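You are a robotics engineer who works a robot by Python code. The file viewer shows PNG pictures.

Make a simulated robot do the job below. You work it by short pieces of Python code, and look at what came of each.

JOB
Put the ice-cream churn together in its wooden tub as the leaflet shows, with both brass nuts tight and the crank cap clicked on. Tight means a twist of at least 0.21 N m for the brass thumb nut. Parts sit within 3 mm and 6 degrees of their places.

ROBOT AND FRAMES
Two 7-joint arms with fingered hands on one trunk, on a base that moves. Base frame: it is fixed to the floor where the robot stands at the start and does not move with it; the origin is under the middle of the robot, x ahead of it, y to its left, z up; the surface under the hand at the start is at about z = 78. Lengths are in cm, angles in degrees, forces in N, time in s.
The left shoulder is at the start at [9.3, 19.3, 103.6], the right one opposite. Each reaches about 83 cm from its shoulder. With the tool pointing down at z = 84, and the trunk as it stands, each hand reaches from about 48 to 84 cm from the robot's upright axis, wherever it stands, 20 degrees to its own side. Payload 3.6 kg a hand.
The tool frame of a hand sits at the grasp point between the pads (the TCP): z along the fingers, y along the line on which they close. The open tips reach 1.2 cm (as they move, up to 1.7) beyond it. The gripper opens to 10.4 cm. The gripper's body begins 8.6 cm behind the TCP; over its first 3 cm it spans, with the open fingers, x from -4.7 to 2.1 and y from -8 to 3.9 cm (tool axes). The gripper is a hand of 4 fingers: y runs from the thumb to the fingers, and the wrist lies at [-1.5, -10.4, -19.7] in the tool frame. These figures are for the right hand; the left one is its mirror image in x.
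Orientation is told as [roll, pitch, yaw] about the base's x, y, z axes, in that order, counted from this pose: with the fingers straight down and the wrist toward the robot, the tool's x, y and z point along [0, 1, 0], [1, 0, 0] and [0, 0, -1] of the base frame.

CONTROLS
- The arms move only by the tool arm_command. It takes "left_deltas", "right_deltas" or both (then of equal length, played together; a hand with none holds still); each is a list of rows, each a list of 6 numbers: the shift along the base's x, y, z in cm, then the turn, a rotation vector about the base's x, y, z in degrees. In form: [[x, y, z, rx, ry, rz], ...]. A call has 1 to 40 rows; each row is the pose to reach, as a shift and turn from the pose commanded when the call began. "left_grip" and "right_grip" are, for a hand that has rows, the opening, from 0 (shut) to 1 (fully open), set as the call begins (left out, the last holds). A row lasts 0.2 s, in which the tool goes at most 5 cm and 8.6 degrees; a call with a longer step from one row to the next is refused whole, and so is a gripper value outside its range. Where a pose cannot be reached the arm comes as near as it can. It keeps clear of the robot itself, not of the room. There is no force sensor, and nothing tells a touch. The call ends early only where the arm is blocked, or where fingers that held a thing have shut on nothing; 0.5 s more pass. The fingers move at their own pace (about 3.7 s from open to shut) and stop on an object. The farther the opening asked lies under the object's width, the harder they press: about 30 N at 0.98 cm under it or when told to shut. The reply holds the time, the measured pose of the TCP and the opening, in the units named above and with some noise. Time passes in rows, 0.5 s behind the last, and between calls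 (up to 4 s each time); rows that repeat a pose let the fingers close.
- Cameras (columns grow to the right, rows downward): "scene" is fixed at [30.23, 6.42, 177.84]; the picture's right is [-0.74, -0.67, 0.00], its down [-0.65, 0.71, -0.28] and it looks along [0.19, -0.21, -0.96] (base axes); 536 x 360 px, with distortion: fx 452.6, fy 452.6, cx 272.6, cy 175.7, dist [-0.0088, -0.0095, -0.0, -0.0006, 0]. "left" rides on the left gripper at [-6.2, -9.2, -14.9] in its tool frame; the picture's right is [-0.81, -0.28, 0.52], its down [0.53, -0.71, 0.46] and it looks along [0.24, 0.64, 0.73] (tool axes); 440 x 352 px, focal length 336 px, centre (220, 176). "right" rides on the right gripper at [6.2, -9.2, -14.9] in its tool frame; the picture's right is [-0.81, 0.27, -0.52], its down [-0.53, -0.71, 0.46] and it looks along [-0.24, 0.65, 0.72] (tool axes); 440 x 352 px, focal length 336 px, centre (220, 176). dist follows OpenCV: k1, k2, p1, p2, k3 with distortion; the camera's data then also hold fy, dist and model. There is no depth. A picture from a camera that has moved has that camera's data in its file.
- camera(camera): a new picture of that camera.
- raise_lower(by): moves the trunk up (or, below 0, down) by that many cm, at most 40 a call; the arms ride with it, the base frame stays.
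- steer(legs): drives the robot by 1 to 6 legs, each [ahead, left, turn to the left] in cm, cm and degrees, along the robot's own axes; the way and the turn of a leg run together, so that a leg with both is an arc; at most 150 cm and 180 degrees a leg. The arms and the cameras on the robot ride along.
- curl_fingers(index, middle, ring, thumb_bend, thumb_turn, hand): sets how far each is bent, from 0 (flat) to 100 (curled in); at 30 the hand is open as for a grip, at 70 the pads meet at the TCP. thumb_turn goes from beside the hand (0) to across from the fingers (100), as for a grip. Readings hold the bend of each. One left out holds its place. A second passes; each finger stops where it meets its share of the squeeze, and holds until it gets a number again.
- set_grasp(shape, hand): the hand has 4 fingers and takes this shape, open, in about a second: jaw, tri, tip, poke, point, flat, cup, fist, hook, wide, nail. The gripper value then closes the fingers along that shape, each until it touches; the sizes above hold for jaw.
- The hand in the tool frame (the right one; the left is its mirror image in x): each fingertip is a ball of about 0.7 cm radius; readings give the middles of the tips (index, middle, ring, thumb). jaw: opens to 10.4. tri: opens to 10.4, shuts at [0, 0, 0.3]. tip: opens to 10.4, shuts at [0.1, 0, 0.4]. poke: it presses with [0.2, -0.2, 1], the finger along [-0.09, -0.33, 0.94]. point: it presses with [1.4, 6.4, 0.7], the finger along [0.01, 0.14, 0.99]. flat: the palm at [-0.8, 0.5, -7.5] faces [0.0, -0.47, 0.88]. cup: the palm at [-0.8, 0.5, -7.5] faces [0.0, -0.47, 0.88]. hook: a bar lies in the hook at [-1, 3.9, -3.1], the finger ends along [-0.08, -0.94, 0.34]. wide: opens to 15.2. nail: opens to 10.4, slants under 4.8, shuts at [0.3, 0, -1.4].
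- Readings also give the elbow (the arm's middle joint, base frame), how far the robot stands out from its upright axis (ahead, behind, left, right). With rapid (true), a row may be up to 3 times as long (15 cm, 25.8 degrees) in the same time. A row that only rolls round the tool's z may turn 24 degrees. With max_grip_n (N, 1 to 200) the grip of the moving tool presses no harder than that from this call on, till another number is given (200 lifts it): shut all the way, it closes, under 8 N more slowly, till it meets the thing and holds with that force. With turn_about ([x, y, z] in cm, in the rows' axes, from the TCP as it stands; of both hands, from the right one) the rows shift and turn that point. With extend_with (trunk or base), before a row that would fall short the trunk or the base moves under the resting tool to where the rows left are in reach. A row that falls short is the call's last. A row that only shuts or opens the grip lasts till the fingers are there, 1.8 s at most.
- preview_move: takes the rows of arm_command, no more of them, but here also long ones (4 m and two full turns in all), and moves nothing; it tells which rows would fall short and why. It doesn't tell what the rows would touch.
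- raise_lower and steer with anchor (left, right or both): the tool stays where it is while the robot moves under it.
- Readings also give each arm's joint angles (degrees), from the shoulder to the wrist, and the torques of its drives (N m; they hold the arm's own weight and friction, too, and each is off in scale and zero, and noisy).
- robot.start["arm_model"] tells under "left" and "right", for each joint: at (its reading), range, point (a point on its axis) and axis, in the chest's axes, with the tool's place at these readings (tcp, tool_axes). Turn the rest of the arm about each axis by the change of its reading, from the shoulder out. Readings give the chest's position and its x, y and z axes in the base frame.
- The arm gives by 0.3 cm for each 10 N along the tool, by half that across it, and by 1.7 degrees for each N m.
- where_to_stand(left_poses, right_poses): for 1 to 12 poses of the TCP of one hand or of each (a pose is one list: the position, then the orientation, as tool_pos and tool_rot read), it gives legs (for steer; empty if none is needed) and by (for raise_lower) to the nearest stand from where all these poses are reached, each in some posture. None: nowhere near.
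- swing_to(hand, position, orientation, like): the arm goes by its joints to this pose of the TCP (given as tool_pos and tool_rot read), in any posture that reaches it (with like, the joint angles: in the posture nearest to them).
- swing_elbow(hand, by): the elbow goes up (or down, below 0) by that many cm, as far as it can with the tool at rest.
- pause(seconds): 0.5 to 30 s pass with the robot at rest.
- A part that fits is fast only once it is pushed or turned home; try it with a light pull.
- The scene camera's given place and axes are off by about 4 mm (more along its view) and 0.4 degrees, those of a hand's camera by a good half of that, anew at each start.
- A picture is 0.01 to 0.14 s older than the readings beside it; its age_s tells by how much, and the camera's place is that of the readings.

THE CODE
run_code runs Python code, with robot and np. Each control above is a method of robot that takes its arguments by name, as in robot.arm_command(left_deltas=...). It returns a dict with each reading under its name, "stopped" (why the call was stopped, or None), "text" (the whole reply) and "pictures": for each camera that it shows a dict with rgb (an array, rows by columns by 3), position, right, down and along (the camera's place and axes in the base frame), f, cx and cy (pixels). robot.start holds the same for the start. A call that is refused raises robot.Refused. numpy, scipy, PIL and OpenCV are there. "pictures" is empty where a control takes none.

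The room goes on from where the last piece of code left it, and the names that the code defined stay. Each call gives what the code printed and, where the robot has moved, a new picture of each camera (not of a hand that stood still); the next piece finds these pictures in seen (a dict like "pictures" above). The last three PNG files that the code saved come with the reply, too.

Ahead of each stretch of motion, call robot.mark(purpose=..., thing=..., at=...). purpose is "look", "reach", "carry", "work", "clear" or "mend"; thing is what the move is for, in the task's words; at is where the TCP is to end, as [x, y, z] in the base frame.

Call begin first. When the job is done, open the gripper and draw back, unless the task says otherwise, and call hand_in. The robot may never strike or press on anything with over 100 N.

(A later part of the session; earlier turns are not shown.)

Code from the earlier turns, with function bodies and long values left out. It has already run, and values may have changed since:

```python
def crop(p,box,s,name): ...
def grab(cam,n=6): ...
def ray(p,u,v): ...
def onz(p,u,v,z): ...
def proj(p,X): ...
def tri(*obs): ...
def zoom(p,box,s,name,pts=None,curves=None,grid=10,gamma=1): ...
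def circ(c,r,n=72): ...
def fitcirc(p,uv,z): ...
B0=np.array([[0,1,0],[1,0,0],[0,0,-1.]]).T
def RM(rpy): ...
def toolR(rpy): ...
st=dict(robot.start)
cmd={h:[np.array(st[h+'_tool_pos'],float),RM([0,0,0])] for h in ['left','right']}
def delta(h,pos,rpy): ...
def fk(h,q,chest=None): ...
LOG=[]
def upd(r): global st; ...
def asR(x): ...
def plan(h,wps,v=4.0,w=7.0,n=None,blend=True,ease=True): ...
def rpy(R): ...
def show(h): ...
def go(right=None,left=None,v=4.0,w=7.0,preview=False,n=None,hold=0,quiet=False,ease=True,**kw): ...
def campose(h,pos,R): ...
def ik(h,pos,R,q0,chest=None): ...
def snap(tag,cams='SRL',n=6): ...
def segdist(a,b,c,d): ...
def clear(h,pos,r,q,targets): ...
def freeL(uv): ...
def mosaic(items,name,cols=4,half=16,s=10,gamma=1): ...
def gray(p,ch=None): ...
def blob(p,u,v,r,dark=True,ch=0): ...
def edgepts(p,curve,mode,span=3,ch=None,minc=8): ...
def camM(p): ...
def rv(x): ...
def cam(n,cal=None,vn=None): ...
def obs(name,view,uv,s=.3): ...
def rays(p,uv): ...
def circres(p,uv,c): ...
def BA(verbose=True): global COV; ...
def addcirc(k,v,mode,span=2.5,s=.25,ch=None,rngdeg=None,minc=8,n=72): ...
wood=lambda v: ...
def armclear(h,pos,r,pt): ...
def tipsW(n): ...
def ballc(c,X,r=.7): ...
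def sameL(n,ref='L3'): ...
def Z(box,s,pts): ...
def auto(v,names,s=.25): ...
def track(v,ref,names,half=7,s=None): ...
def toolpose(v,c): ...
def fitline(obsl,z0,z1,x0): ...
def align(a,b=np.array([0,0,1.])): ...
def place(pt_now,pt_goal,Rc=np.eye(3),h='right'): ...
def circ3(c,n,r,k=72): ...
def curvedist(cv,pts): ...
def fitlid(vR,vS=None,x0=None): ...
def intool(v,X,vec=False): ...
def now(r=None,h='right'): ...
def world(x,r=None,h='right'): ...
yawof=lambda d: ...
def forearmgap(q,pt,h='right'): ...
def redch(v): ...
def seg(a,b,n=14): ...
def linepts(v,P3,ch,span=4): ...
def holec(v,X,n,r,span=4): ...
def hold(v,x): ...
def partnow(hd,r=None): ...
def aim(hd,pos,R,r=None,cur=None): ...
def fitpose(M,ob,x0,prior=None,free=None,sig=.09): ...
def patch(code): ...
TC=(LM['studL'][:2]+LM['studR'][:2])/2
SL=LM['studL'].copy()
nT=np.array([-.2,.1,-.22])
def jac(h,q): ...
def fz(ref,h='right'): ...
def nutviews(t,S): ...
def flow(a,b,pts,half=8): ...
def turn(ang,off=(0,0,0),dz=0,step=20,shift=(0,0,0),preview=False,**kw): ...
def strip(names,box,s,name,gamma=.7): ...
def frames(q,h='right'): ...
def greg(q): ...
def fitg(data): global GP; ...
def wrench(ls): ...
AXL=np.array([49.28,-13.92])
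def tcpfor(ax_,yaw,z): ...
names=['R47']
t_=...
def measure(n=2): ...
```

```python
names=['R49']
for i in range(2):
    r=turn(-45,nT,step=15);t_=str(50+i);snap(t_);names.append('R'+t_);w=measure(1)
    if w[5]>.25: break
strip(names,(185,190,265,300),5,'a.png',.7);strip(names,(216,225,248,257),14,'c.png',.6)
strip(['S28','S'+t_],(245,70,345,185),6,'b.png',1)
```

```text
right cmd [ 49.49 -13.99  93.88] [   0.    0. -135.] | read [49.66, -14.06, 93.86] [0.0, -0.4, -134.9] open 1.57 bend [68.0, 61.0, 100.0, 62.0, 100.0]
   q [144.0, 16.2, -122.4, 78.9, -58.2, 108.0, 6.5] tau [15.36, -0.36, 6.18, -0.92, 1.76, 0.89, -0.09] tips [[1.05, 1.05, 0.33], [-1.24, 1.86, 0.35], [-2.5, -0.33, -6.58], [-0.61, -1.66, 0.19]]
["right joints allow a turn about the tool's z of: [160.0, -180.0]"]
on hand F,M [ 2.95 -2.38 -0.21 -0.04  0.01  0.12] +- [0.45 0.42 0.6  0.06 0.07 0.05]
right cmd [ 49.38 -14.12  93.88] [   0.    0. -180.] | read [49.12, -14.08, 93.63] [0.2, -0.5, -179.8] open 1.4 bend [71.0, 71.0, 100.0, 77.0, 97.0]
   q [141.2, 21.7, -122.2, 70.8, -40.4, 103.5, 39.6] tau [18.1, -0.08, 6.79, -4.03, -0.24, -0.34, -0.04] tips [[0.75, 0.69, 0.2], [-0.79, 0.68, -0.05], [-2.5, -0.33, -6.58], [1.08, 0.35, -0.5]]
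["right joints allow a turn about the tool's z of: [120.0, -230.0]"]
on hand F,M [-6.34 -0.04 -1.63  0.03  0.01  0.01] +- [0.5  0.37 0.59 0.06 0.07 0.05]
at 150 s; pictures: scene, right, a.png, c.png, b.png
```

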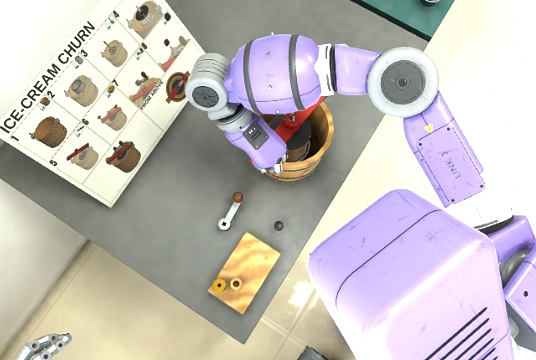

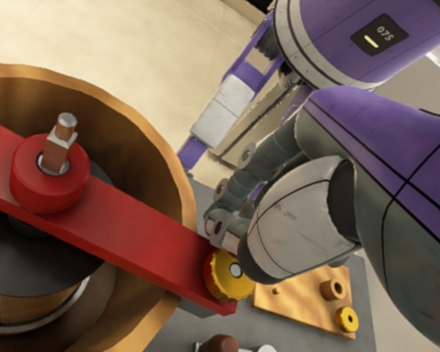

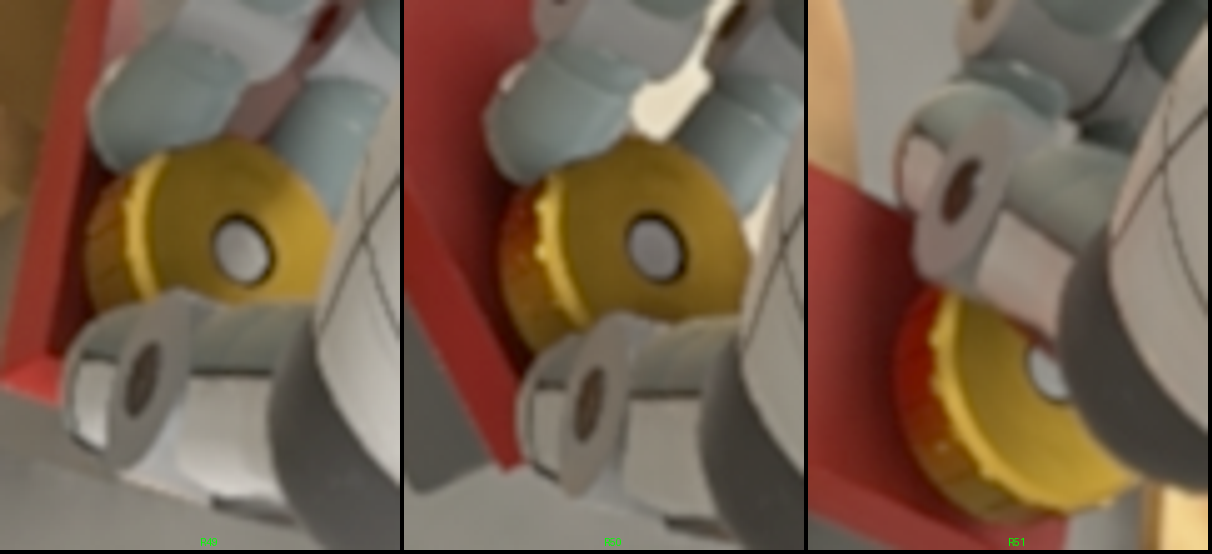

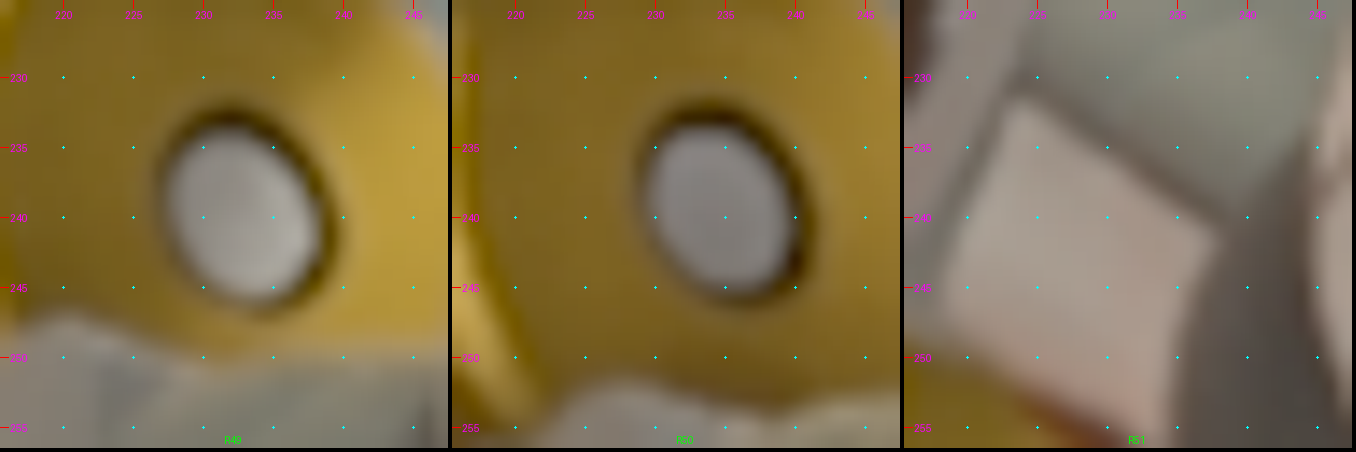

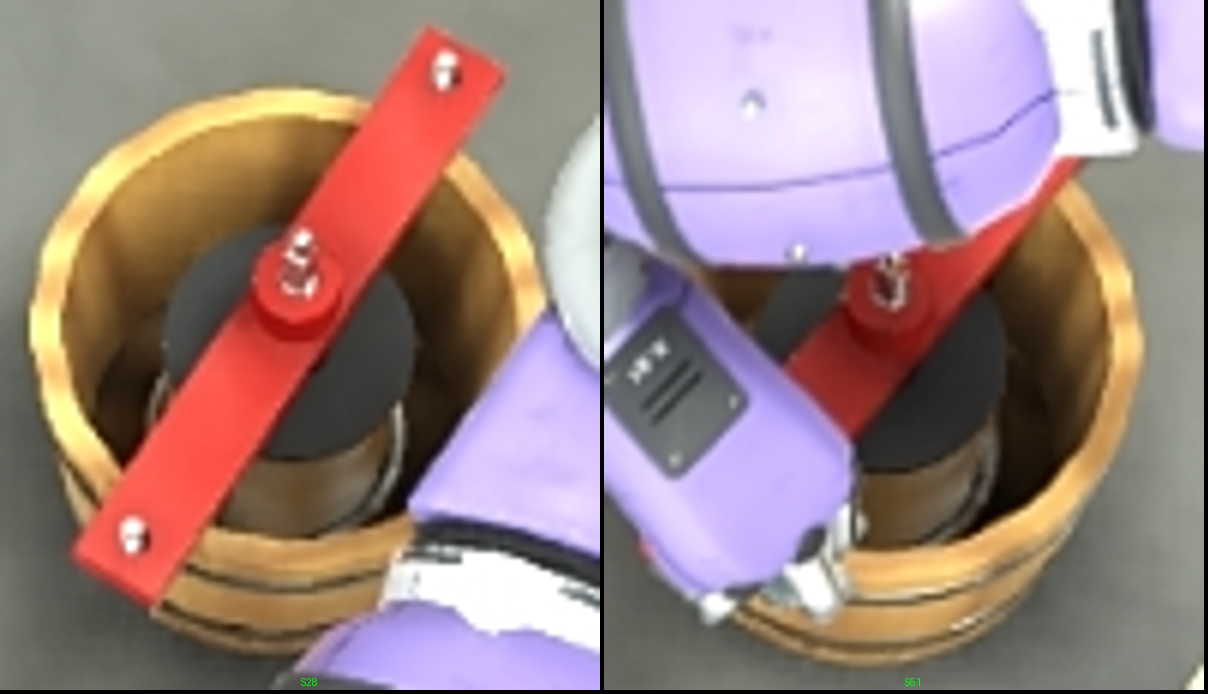

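```python
robot.mark(purpose='mend',thing='first brass thumb nut',at=[50.5,-13.5,98])
p=cmd['right'][0]
go([(p+[-.3,0,.2],None),(p+[-.3,0,3],None)],v=.6,quiet=True)
turn(200,(0,0,0),dz=1.5,step=8.2,shift=(1.5,.3,0),right_grip=.42,max_grip_n=16)
snap('52')
strip(['S28','S52'],(245,70,345,185),6,'b.png',1)
zoom(R52,(110,190,290,340),6,'a.png')
zoom(L52,(330,60,440,150),8,'c.png')
```

```text
STOPPED stopped in row 1 (right hand): the held thing left the tool; the commanded pose is now the measured one
["right joints allow a turn about the tool's z of: [120.0, -230.0]", 'stopped in row 1 (right hand): the held thing left the tool; the commanded pose is now the measured one']
right cmd [ 50.58 -13.82  98.38] [ 0.  0. 20.] | read [50.77, -13.73, 95.45] [0.0, -0.5, 20.1] open 4.31 bend [53.0, 53.0, 95.0, 53.0, 100.0]
   q [148.3, 55.0, -114.6, 123.8, -110.0, 55.5, -123.1] tau [12.37, -1.88, 7.15, -2.04, -0.37, -0.38, -0.03] tips [[0.9, 2.9, 0.35], [-0.87, 2.92, 0.37], [-2.47, -0.66, -5.54], [-0.03, -3.03, 0.37]]
["right joints allow a turn about the tool's z of: [330.0, -20.0]"]
at 156 s; pictures: scene, right, b.png, a.png, c.png
```

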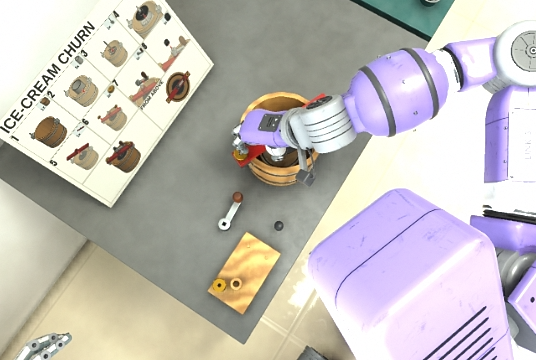

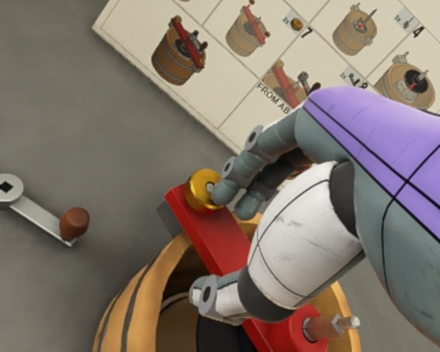

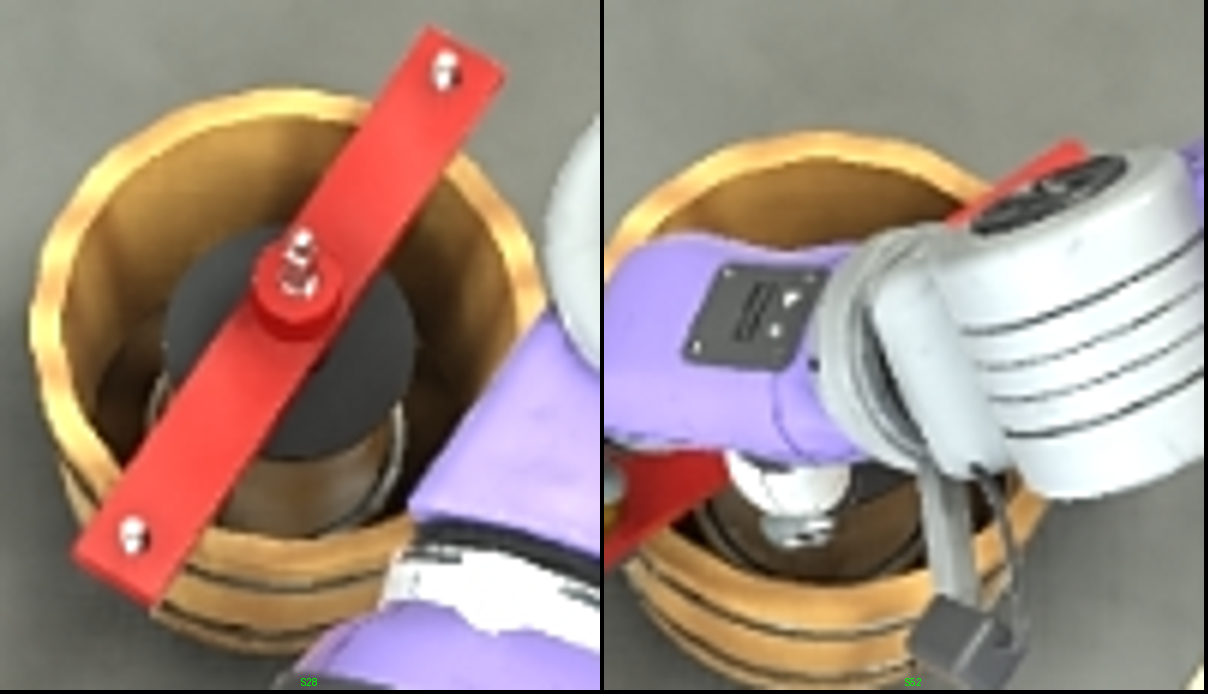

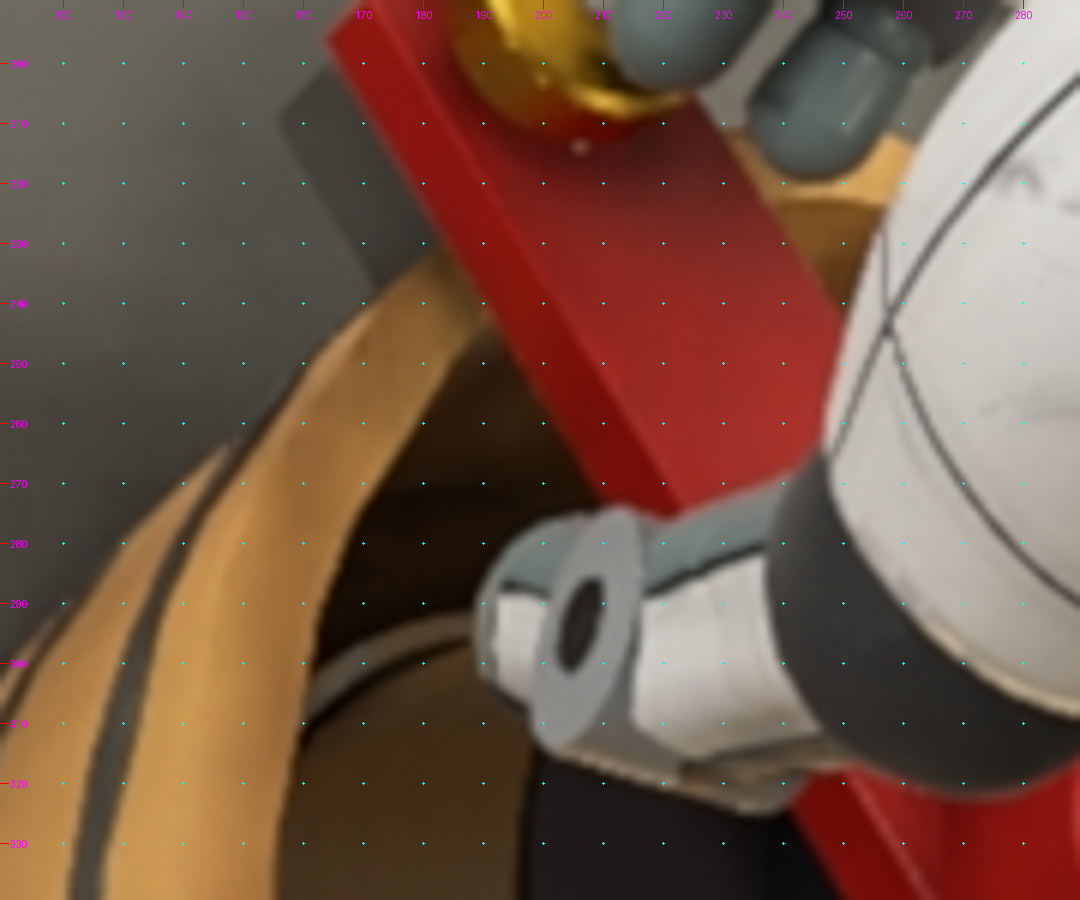

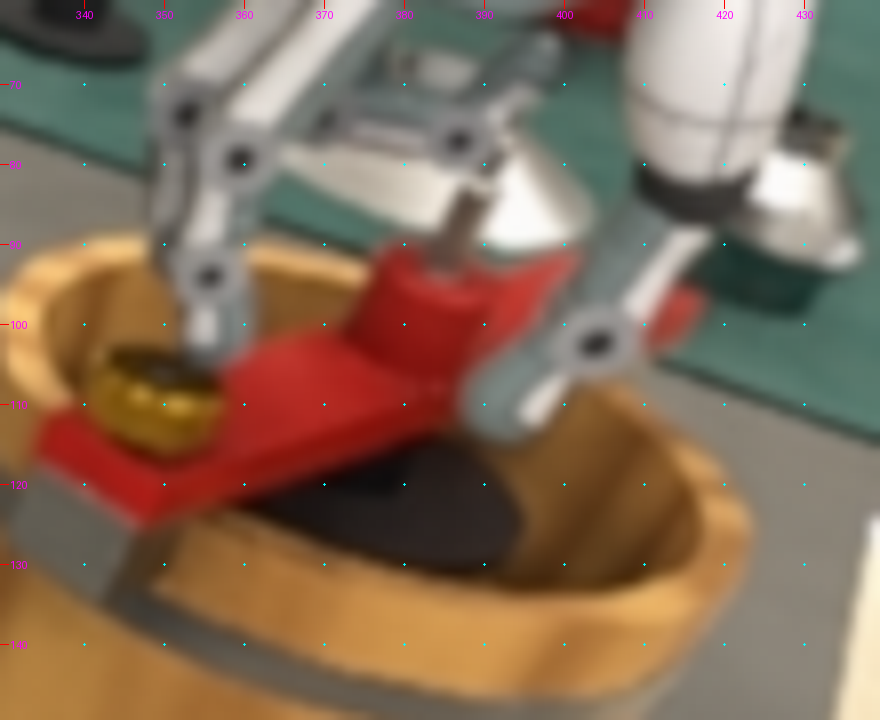

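```python
_go,_turn=go,turn
def resync(h='right'):
    p,T=now(None,h);cmd[h]=[p.copy(),T@B0.T]
class Halt(Exception): pass
def _chk(r,hs):
    if r is not None and 'right_tool_pos' in r and (r.get('stopped') or 'short' in r['text']):
        for h in hs: resync(h)
        raise Halt(r.get('stopped') or 'fell short')
    return r
def go(right=None,left=None,**k): return _chk(_go(right,left,**k),[h for h,x in(('right',right),('left',left)) if x is not None])
def turn(*a,**k): return _chk(_turn(*a,**k),['right'])
resync();print(cmd['right'][0],rpy(cmd['right'][1]),LOG[-2]['right_tool_pos'],LOG[-2]['right_tool_rot'])
wrench(LOG[-1:])
zoom(S52,(225,80,345,195),9,'b.png')
zoom(R52,(150,150,380,352),5,'a.png')
```

```text
[ 50.72 -13.74  95.36] [ 0.05 -0.55 20.06] [49.1, -14.01, 93.79] [0.3, -0.5, 179.8]
on hand F,M [ 0.67  0.4  -1.21 -0.02 -0.01 -0.06] +- [0.79 0.58 1.07 0.07 0.07 0.07]
at 156 s; pictures: b.png, a.png
```

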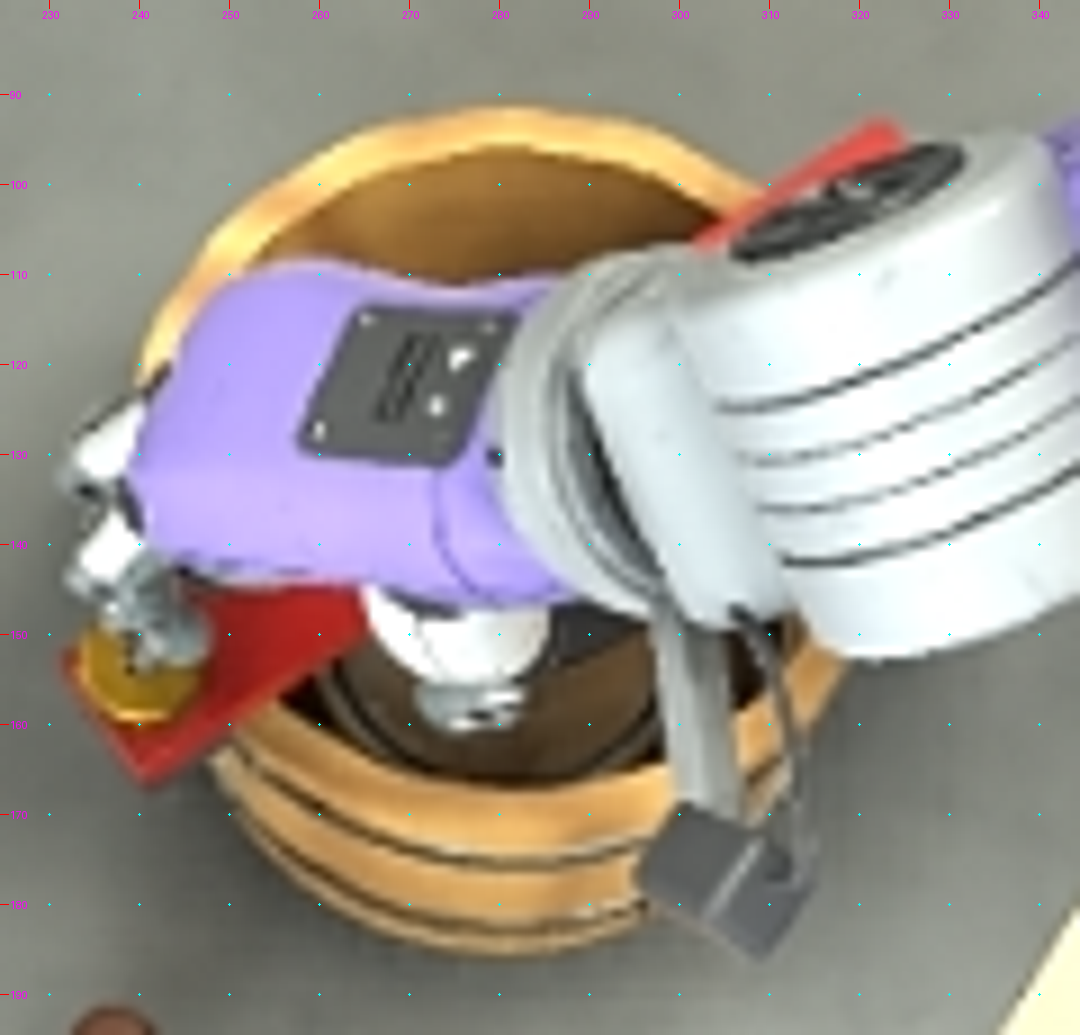

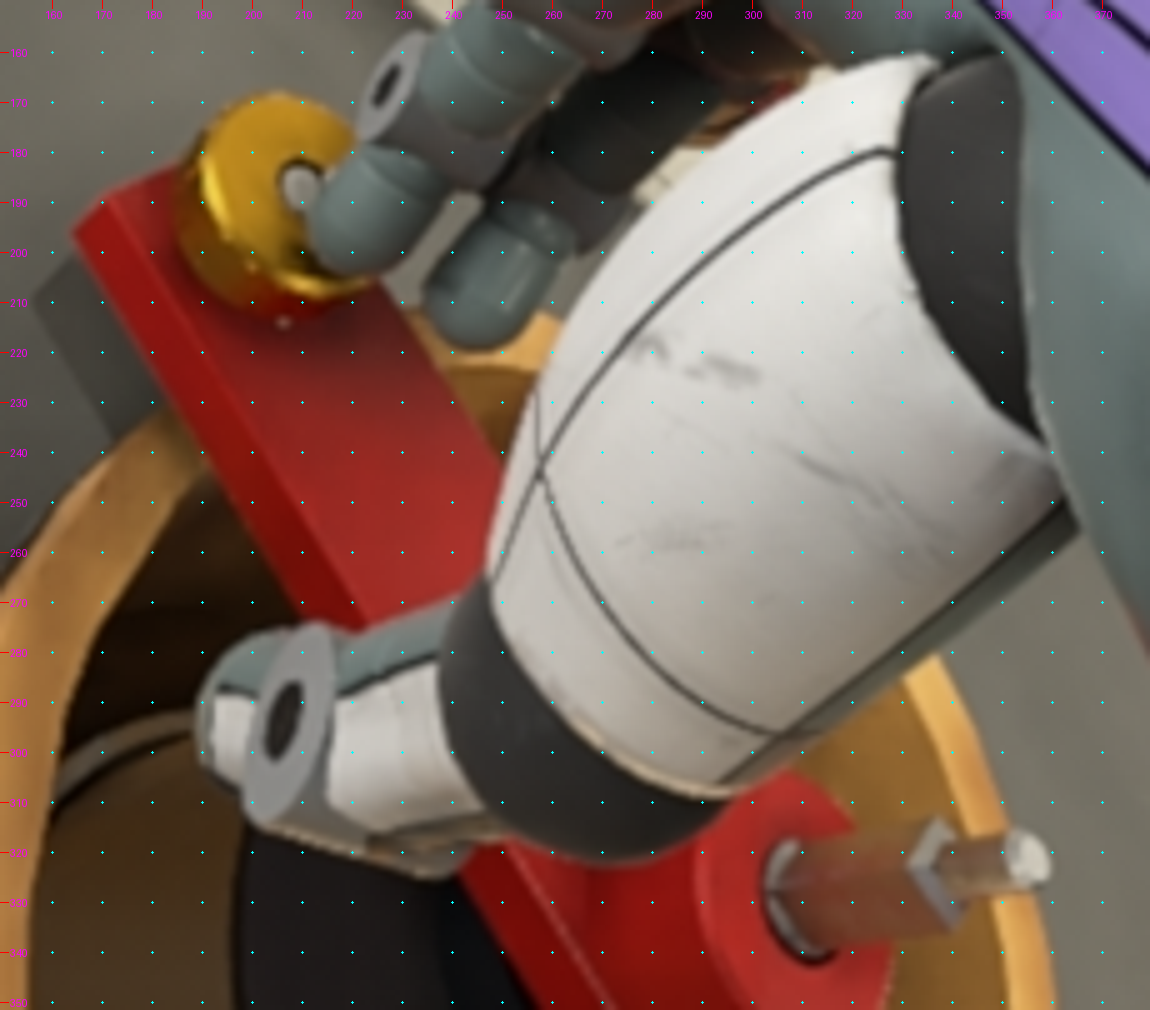

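```python
TM=dict(cLF=[1.59,11.4,0],cLN=[-1.59,11.4,0],cRF=[1.59,-11.42,0],cRN=[-1.59,-11.42,0],sL=[0,10.02,1.31],sR=[0,-10.02,1.31],pin=[0,0,5.15]);TM={k:np.array(v,float) for k,v in TM.items()}
ob=[('S52','cLF',(230.7,152.5),.5),('S52','cLN',(241,166.5),.7),('S52','cRF',(322.5,92.3),.5),('R52','sL',(209.7,187.2),.5),('R52','pin',(355,321.5),3),('R52','cLN',(171,188),1)]
xt=fitpose(TM,ob,np.array([52,-21,92.65,0,0,-11]),prior=[9,9,.03,.1,.1,30],free='R52')
print('moved',xt[:2]-TC,np.linalg.norm(xt[:2]-TC),xt[5]-9.75,{k:xt[:3]+RM(xt[3:])@TM[k] for k in('sL','sR')})
# left hand: can it reach the tub's rim to steady it?
for pos,o in(([44.5,-16.5,90],[0,0,-35]),([44.5,-16.5,90],[0,-20,-35]),([43,-21,90],[0,0,-10]),([43,-21,90],[-25,-10,-10]),([43.5,-19,90],[-20,-20,-25])):
    q,e=ik('left',pos,o,st['left_joint angles']);pts=fk('left',q)[2];print(pos,o,q.round(),round(e,2),pts[3],pts[5])
```

```text
pose [ 51.58 -20.94  92.66   0.01  -0.   -12.18  -0.08  -0.06  -0.1 ] +- [0.06 0.06 0.03 0.1  0.1  0.31] res [ 0.3  0.8 -1.5 -1.6 -0.5  0.3  0.1  1.1 -0.6 -0.6 -0.4 -1.  -0.9 -0.7 -1.1 -0.   0.   0.4  0.1 -0.  -0. ]
moved [0.54 2.79] 2.8376250189069427 -21.934527086833143 {'sL': array([ 53.7 , -11.15,  93.97]), 'sR': array([ 49.47, -30.74,  93.97])}
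[44.5, -16.5, 90] [0, 0, -35] [ 95.   2. -69. 106.  37. -93.  52.] 0.0 [36.48 17.49 98.71] [ 36.82  -9.28 109.73]
[44.5, -16.5, 90] [0, -20, -35] [ 77.   5. -66. 120.   8. -86.  46.] 0.0 [31.14 19.31 90.52] [ 31.81  -5.77 104.97]
[43, -21, 90] [0, 0, -10] [ 101.  -12.  -77.   96.   32. -106.   81.] 0.0 [ 36.18   9.91 101.66] [ 32.99 -17.71 109.73]
[43, -21, 90] [-25, -10, -10] [ 74.  -3. -65. 114.   7. -90.  73.] 0.0 [29.93 15.23 89.65] [ 31.62  -9.14 105.17]
[43.5, -19, 90] [-20, -20, -25] [ 66.   2. -58. 119.   8. -78.  50.] 0.0 [26.86 18.11 86.66] [ 32.48  -4.85 103.37]
at 156 s; pictures: none, as the robot has not moved
```

```python
nT=np.array([-.1,.15,-.2])
S_=xt[:3]+RM(xt[3:])@TM['sL'];A_=S_[:2]+[-.05,-.03]
robot.mark(purpose='mend',thing='wooden tub',at=[49.3,-13.9,93.9])
go([(cmd['right'][0]+[.6,.5,1],None),(tcpfor(A_,35,96.2),[0,0,35]),(tcpfor(A_,35,93.9),None)],v=1.2,w=5)
snap('53','R');c=cam('R53');X=onz(c,*blob(R53,229,239,9,dark=False,ch=2),93.96);print(X,intool('R53',X));wrench(LOG[-1:])
zoom(R53,(150,170,290,310),6,'a.png',pts=proj(c,[X]))
```

```text
right cmd [ 53.47 -11.18  93.9 ] [ 0.  0. 35.] | read [53.2, -11.15, 94.06] [0.1, 0.3, 34.9] open 4.31 bend [53.0, 53.0, 95.0, 53.0, 100.0]
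   q [143.9, 49.7, -113.9, 113.3, -99.6, 46.2, -145.3] tau [12.97, -1.4, 6.92, -1.66, -0.3, -0.47, 0.06] tips [[0.9, 2.9, 0.35], [-0.87, 2.92, 0.37], [-2.47, -0.66, -5.54], [-0.03, -3.03, 0.37]]
["right joints allow a turn about the tool's z of: [340.0, -10.0]"]
[ 53.79 -11.08  93.96] [-0.26  0.48  0.02]
on hand F,M [-0.43 -0.03  0.84 -0.    0.01  0.06] +- [0.74 0.61 1.01 0.07 0.07 0.07]
at 158 s; pictures: scene, right, a.png
```

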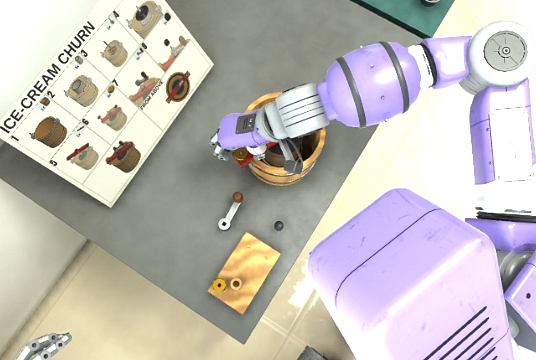

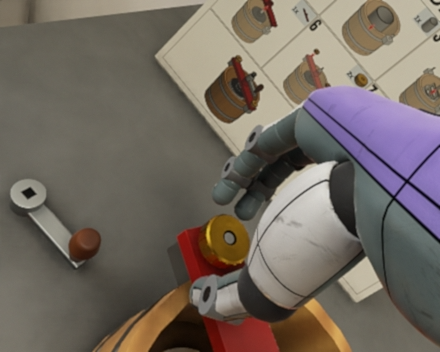

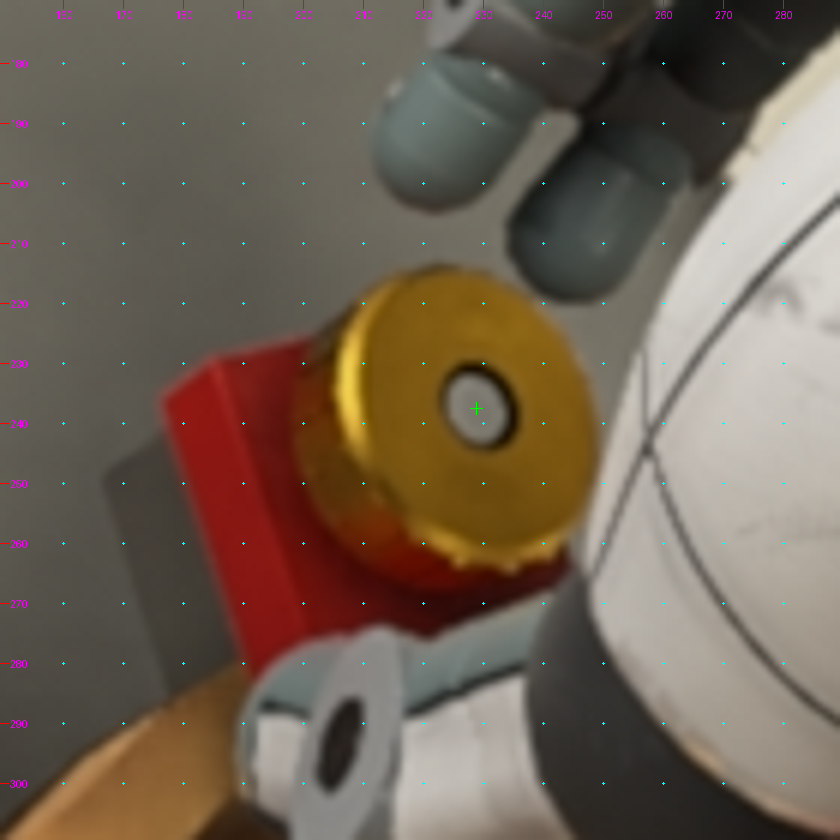

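```python
T=cmd['right'][1]@B0;p=cmd['right'][0]+T@[-.16,.28,.1]
go([(p,None)],right_grip=0.0,max_grip_n=16);wrench(LOG[-1:])
d=np.r_[SL[:2]-X[:2],0];d*=1+.25/np.linalg.norm(d)
go([(p+d,None)],v=.55);wrench(LOG[-1:])
snap('54')
strip(['S28','S54'],(245,70,345,185),6,'b.png',1)
strip(['R53','R54'],(160,170,290,310),5,'a.png',.8)
strip(['L28','L54'],(310,70,440,195),5,'c.png',.8)
```

```text
right cmd [ 53.79 -11.15  93.8 ] [ 0.  0. 35.] | read [53.83, -11.1, 93.88] [0.1, 0.3, 34.9] open 2.86 bend [59.0, 60.0, 95.0, 58.0, 100.0]
   q [143.5, 49.3, -113.8, 112.5, -99.3, 46.0, -145.9] tau [13.44, -2.37, 7.1, -1.79, -0.21, -0.41, 0.01] tips [[0.88, 2.09, 0.4], [-0.92, 2.09, 0.45], [-2.47, -0.66, -5.54], [-0.1, -2.39, 0.3]]
["right joints allow a turn about the tool's z of: [340.0, -10.0]"]
on hand F,M [ 0.32  0.19  0.21  0.02 -0.    0.01] +- [0.74 0.61 1.01 0.07 0.07 0.07]
right cmd [ 49.15 -14.06  93.8 ] [ 0.  0. 35.] | read [48.93, -14.08, 93.96] [0.1, 0.2, 34.9] open 0.0 bend [70.0, 71.0, 95.0, 71.0, 100.0]
   q [146.9, 59.0, -115.9, 123.6, -102.1, 47.8, -144.3] tau [10.89, -3.13, 6.29, -1.01, -0.1, -0.29, 0.12] tips [[0.84, 0.73, 0.36], [-0.9, 0.29, 0.36], [-2.52, -0.69, -5.54], [0.04, -0.7, 0.25]]
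["right joints allow a turn about the tool's z of: [340.0, -10.0]"]
on hand F,M [ 0.78 -0.19  1.52  0.02  0.01  0.13] +- [0.75 0.64 1.11 0.07 0.07 0.07]
at 162 s; pictures: scene, right, b.png, a.png, c.png
```

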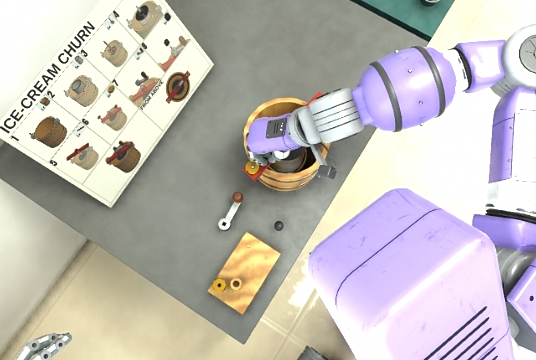

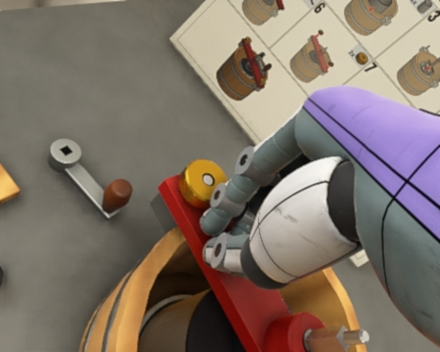

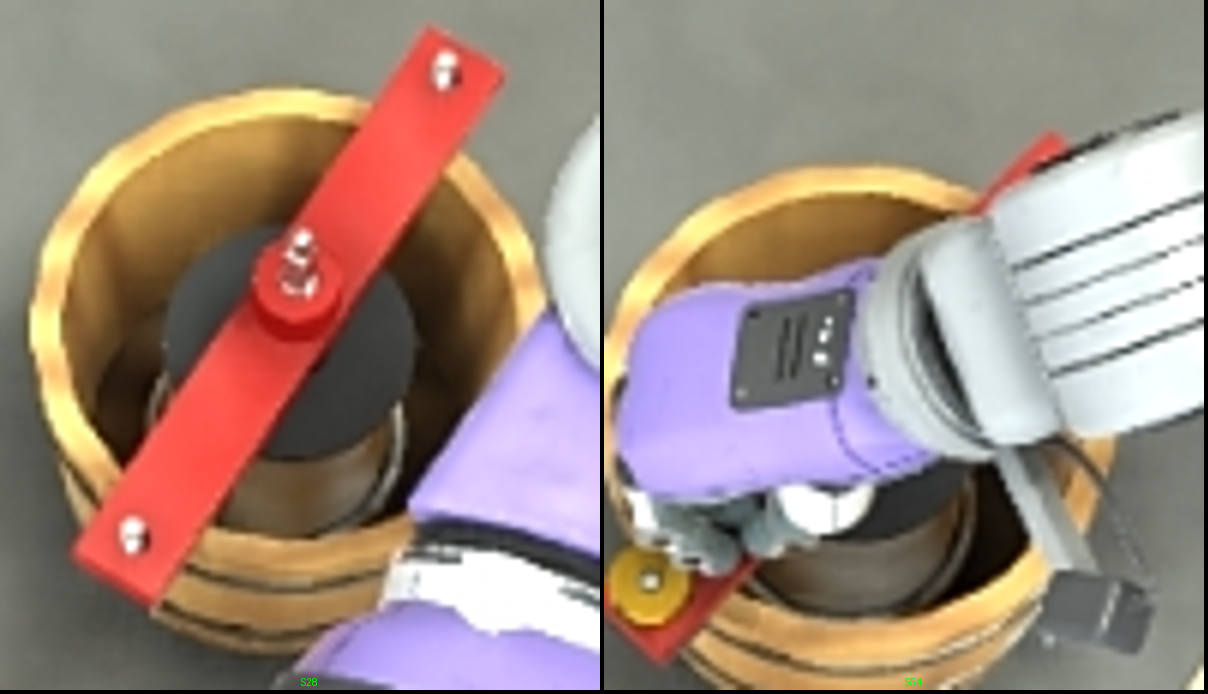

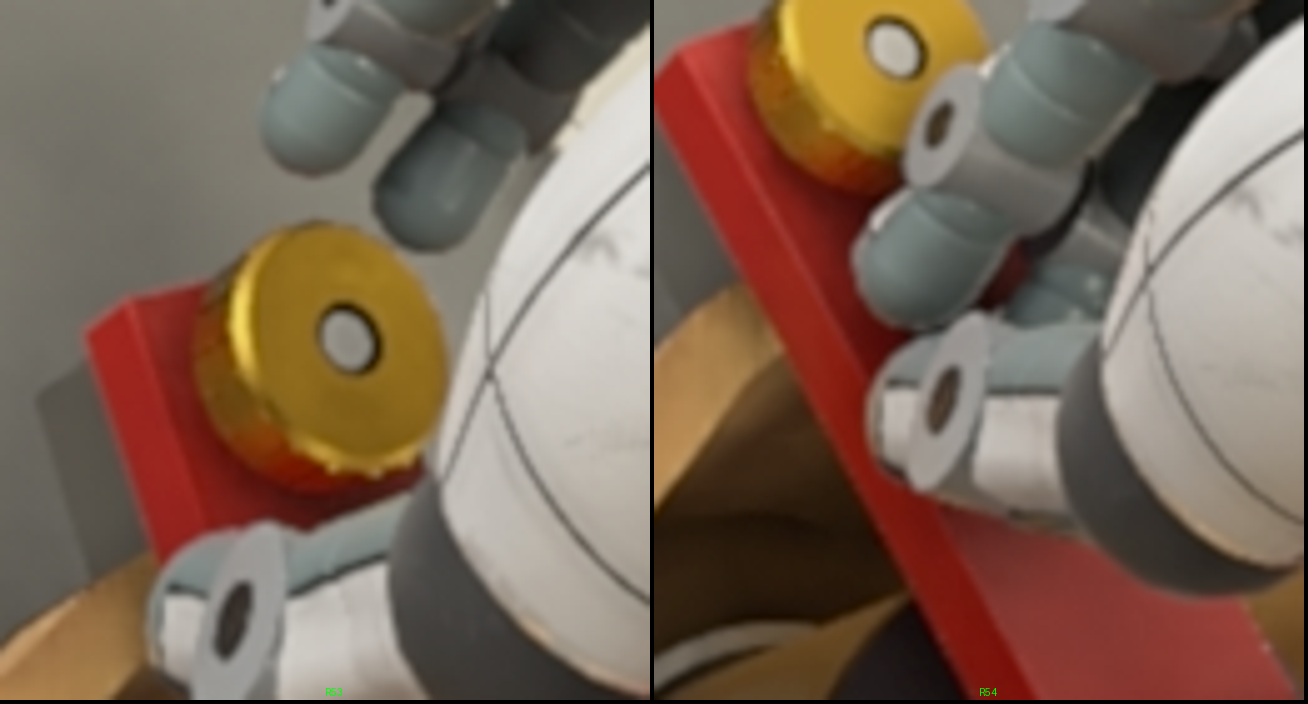

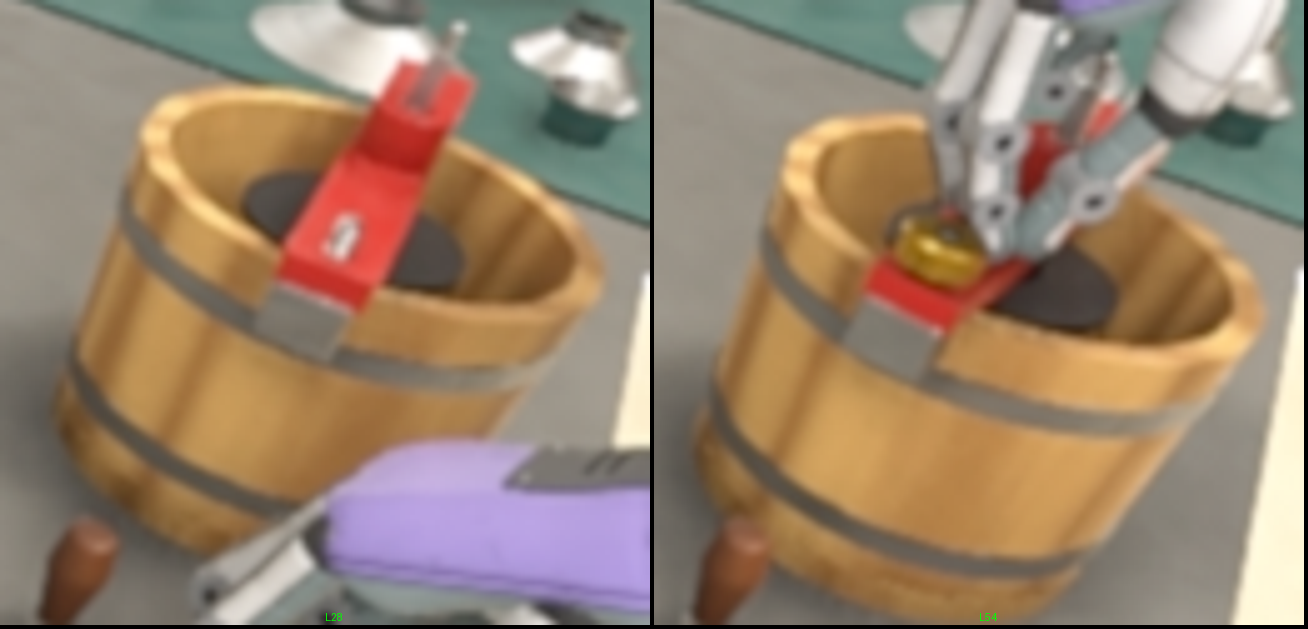

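```python
c=cam('R54');X=onz(c,*blob(R54,208,179,8,dark=False,ch=2),93.96);print(X)
robot.mark(purpose='reach',thing='first brass thumb nut',at=[round(X[0],1),round(X[1],1),93.9])
p=cmd['right'][0]
go([(p+[-.2,-.2,2.2],None)],v=1.1,quiet=True)
go([(tcpfor(X[:2]+[.1,0],40,96.0),[0,0,40])],v=.7,w=5,right_grip=.42)
snap('55');c=cam('R55');X=onz(c,*blob(R55,*proj(c,X),8,dark=False,ch=2),93.96);print(X,intool('R55',X))
zoom(S55,(225,80,345,195),8,'b.png');zoom(R55,(150,170,290,310),6,'a.png',pts=proj(c,[X]))
```

```text
[ 50.34 -10.54  93.96]
["right joints allow a turn about the tool's z of: [330.0, -10.0]"]
right cmd [ 50.26 -10.56  96.  ] [ 0.  0. 40.] | read [50.34, -10.56, 96.04] [0.1, 0.3, 39.6] open 4.3 bend [53.0, 53.0, 95.0, 54.0, 100.0]
   q [148.0, 52.2, -113.7, 118.8, -95.4, 47.3, -148.9] tau [12.14, -2.3, 7.38, -2.05, -0.2, -0.44, -0.04] tips [[0.87, 2.94, 0.46], [-0.9, 2.96, 0.39], [-2.56, -0.63, -5.6], [0.06, -3.06, 0.3]]
["right joints allow a turn about the tool's z of: [340.0, -10.0]"]
[ 50.19 -10.56  93.96] [0.06 0.   2.02]
at 165 s; pictures: scene, right, b.png, a.png
```

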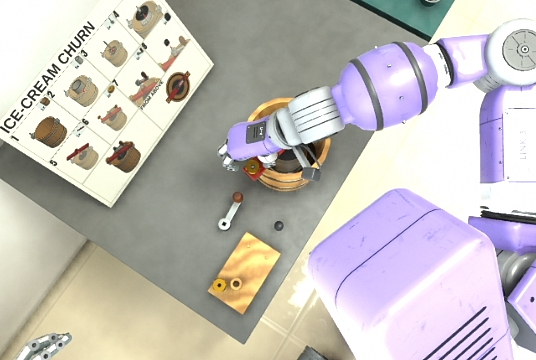

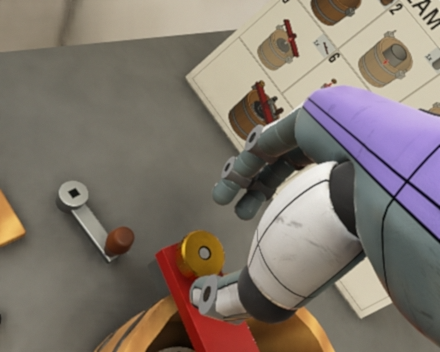

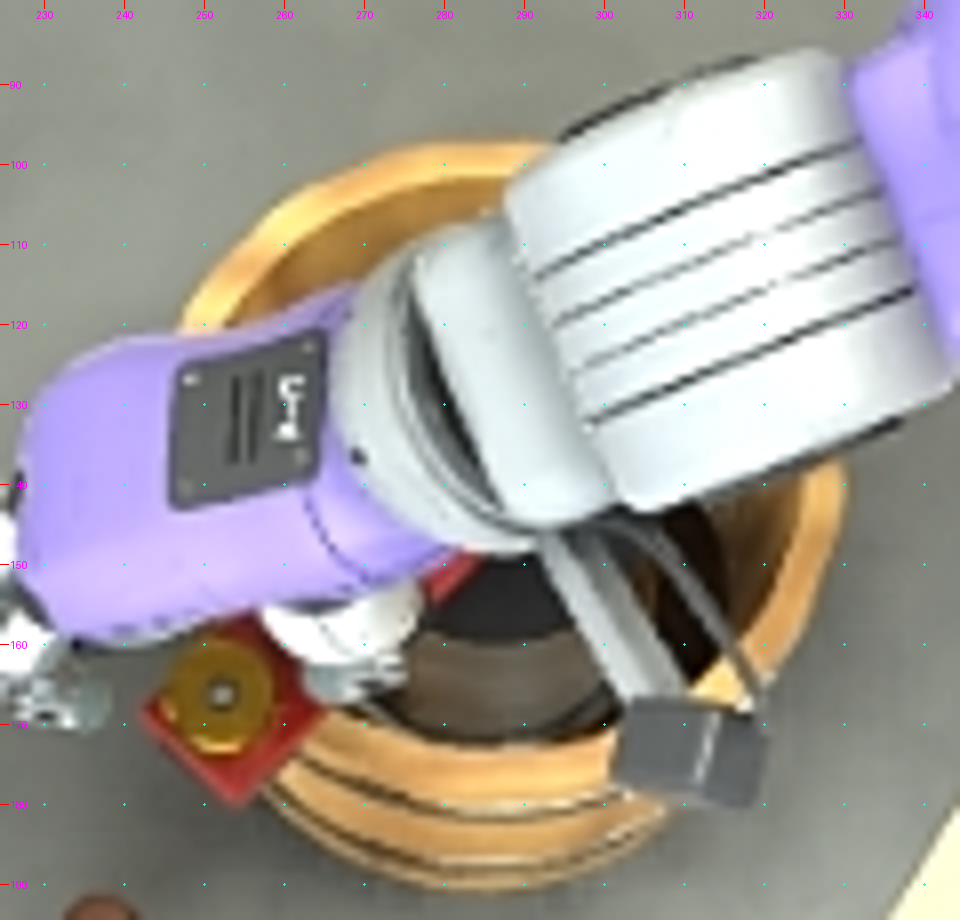

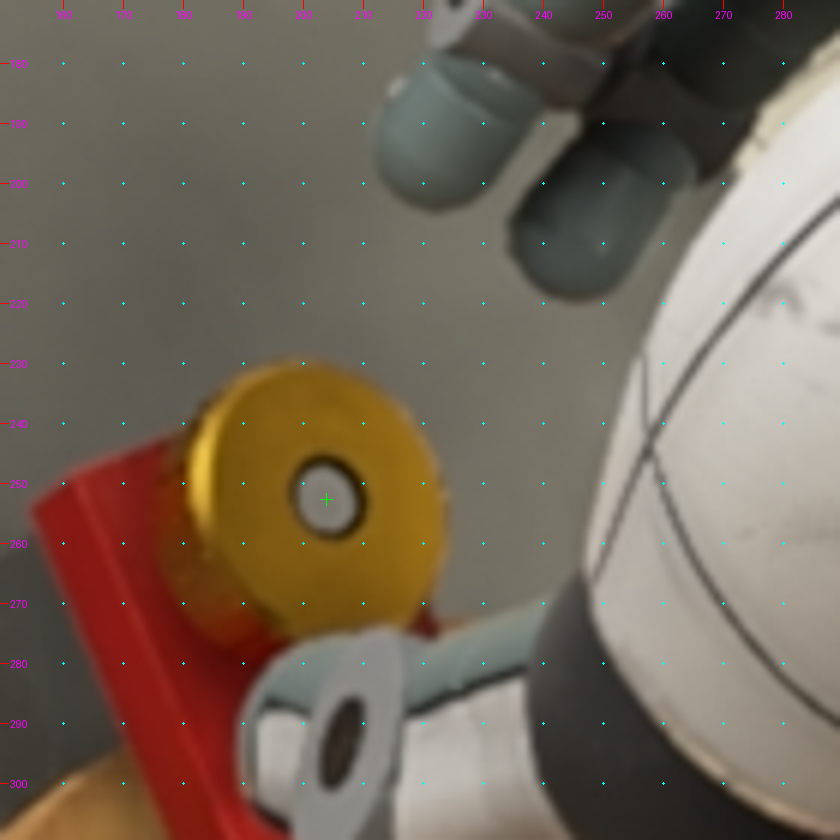

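```python
nT=np.array([-.18,.2,-.18])
T=cmd['right'][1]@B0;p=cmd['right'][0]+T@(intool('R55',X)-nT)
go([(p,None)],v=1.1,quiet=True);w0=wrench(LOG[-1:])
go([(None,None)],right_grip=0.0,max_grip_n=16);wrench(LOG[-1:]);snap('56','R')
robot.mark(purpose='work',thing='first brass thumb nut',at=p.round(1).tolist())
def twist():
    t=np.array(st['right_fingertips']);return round((t[0,0]+t[1,0])/2-t[3,0],2)
names=['R56'];K=57
for i in range(3):
    if st['right_opening']>2.3 or st['right_opening']<1.55: break
    r=turn(-60,nT,step=15);t_=str(K);K+=1;snap(t_);names.append('R'+t_);w=wrench(LOG[-1:]);print('twist',twist())
    if w[5]>.2 or abs(twist())>.35: break
strip(names,(185,190,265,300),4,'a.png',.7);strip(names,(216,225,248,257),10,'c.png',.6)
```

```text
["right joints allow a turn about the tool's z of: [340.0, -10.0]"]
on hand F,M [-0.56 -0.23  0.51 -0.01  0.01  0.03] +- [0.73 0.66 1.08 0.07 0.07 0.07]
right cmd [ 49.96 -10.5   93.8 ] [ 0.  0. 40.] | read [49.99, -10.56, 93.86] [0.0, 0.4, 39.3] open 2.21 bend [64.0, 61.0, 99.0, 60.0, 99.0]
   q [145.3, 52.5, -114.8, 120.3, -100.5, 45.7, -145.7] tau [12.25, -1.44, 6.7, -1.57, -0.32, 0.02, -0.16] tips [[0.89, 1.44, 0.44], [-0.94, 1.92, 0.35], [-2.57, -0.75, -6.06], [0.43, -1.89, 0.27]]
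["right joints allow a turn about the tool's z of: [340.0, -10.0]"]
on hand F,M [ 1.2   2.83 -0.5   0.01  0.01 -0.12] +- [0.73 0.66 1.08 0.07 0.07 0.07]
right cmd [ 50.1  -10.27  93.8 ] [  0.   0. -20.] | read [50.3, -9.89, 93.83] [0.9, 0.1, -20.1] open 1.44 bend [71.0, 67.0, 100.0, 64.0, 99.0]
   q [145.8, 35.4, -112.7, 123.1, -114.2, 82.7, -69.7] tau [12.05, 1.31, 4.27, -1.86, 0.26, 2.48, -0.37] tips [[0.73, 0.7, 0.19], [-0.93, 1.13, 0.29], [-2.44, -0.36, -6.65], [0.82, -0.59, 0.01]]
["right joints allow a turn about the tool's z of: [280.0, -70.0]"]
on hand F,M [ 5.    9.59 -1.19  0.02 -0.    0.02] +- [0.73 0.48 1.03 0.07 0.07 0.07]
twist -0.92
at 169 s; pictures: scene, right, a.png, c.png
```

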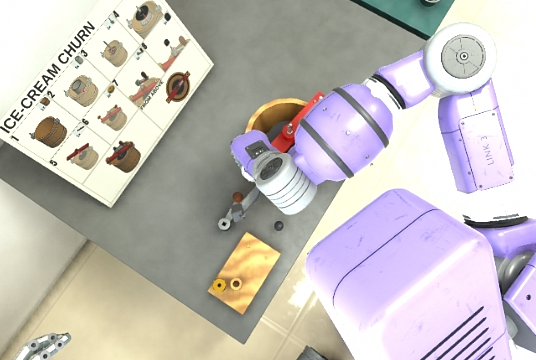

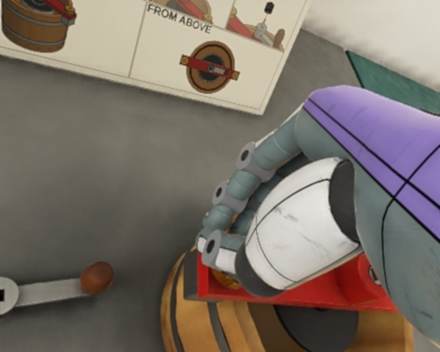

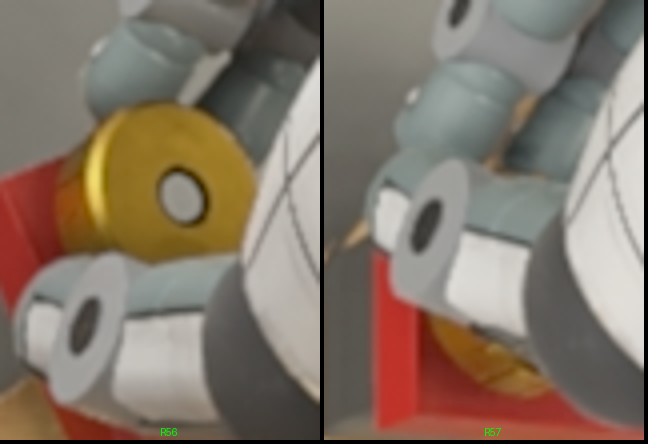

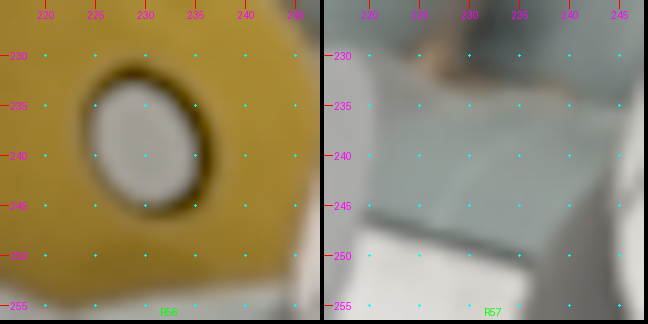

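```python
robot.mark(purpose='mend',thing='first brass thumb nut',at=[49,-11,96])
T=cmd['right'][1]@B0;p=cmd['right'][0]+T@[1.1,.2,0]
for k in range(2):
    try:
        go([(p,None),(p+[0,0,2.3],None)],v=.7,right_grip=.2);break
    except Halt as e: print('halt',e)
wrench(LOG[-1:]);snap('58')
zoom(S58,(225,80,345,195),8,'b.png');zoom(R58,(150,200,290,340),6,'a.png')
```

```text
right cmd [50.66 -9.31 96.1 ] [  0.   0. -20.] | read [50.54, -9.25, 95.97] [0.3, 0.3, -20.2] open 2.07 bend [62.0, 62.0, 95.0, 62.0, 100.0]
   q [147.4, 34.0, -110.5, 120.8, -110.4, 84.1, -72.1] tau [13.74, -1.19, 6.67, -2.66, -0.53, 0.31, -0.03] tips [[0.92, 1.71, 0.34], [-0.77, 1.72, 0.4], [-2.54, -0.63, -5.6], [0.01, -1.81, 0.29]]
["right joints allow a turn about the tool's z of: [280.0, -70.0]"]
on hand F,M [ 0.85  0.14 -0.9   0.01 -0.02 -0.02] +- [0.71 0.48 1.   0.07 0.07 0.07]
at 171 s; pictures: scene, right, b.png, a.png
```

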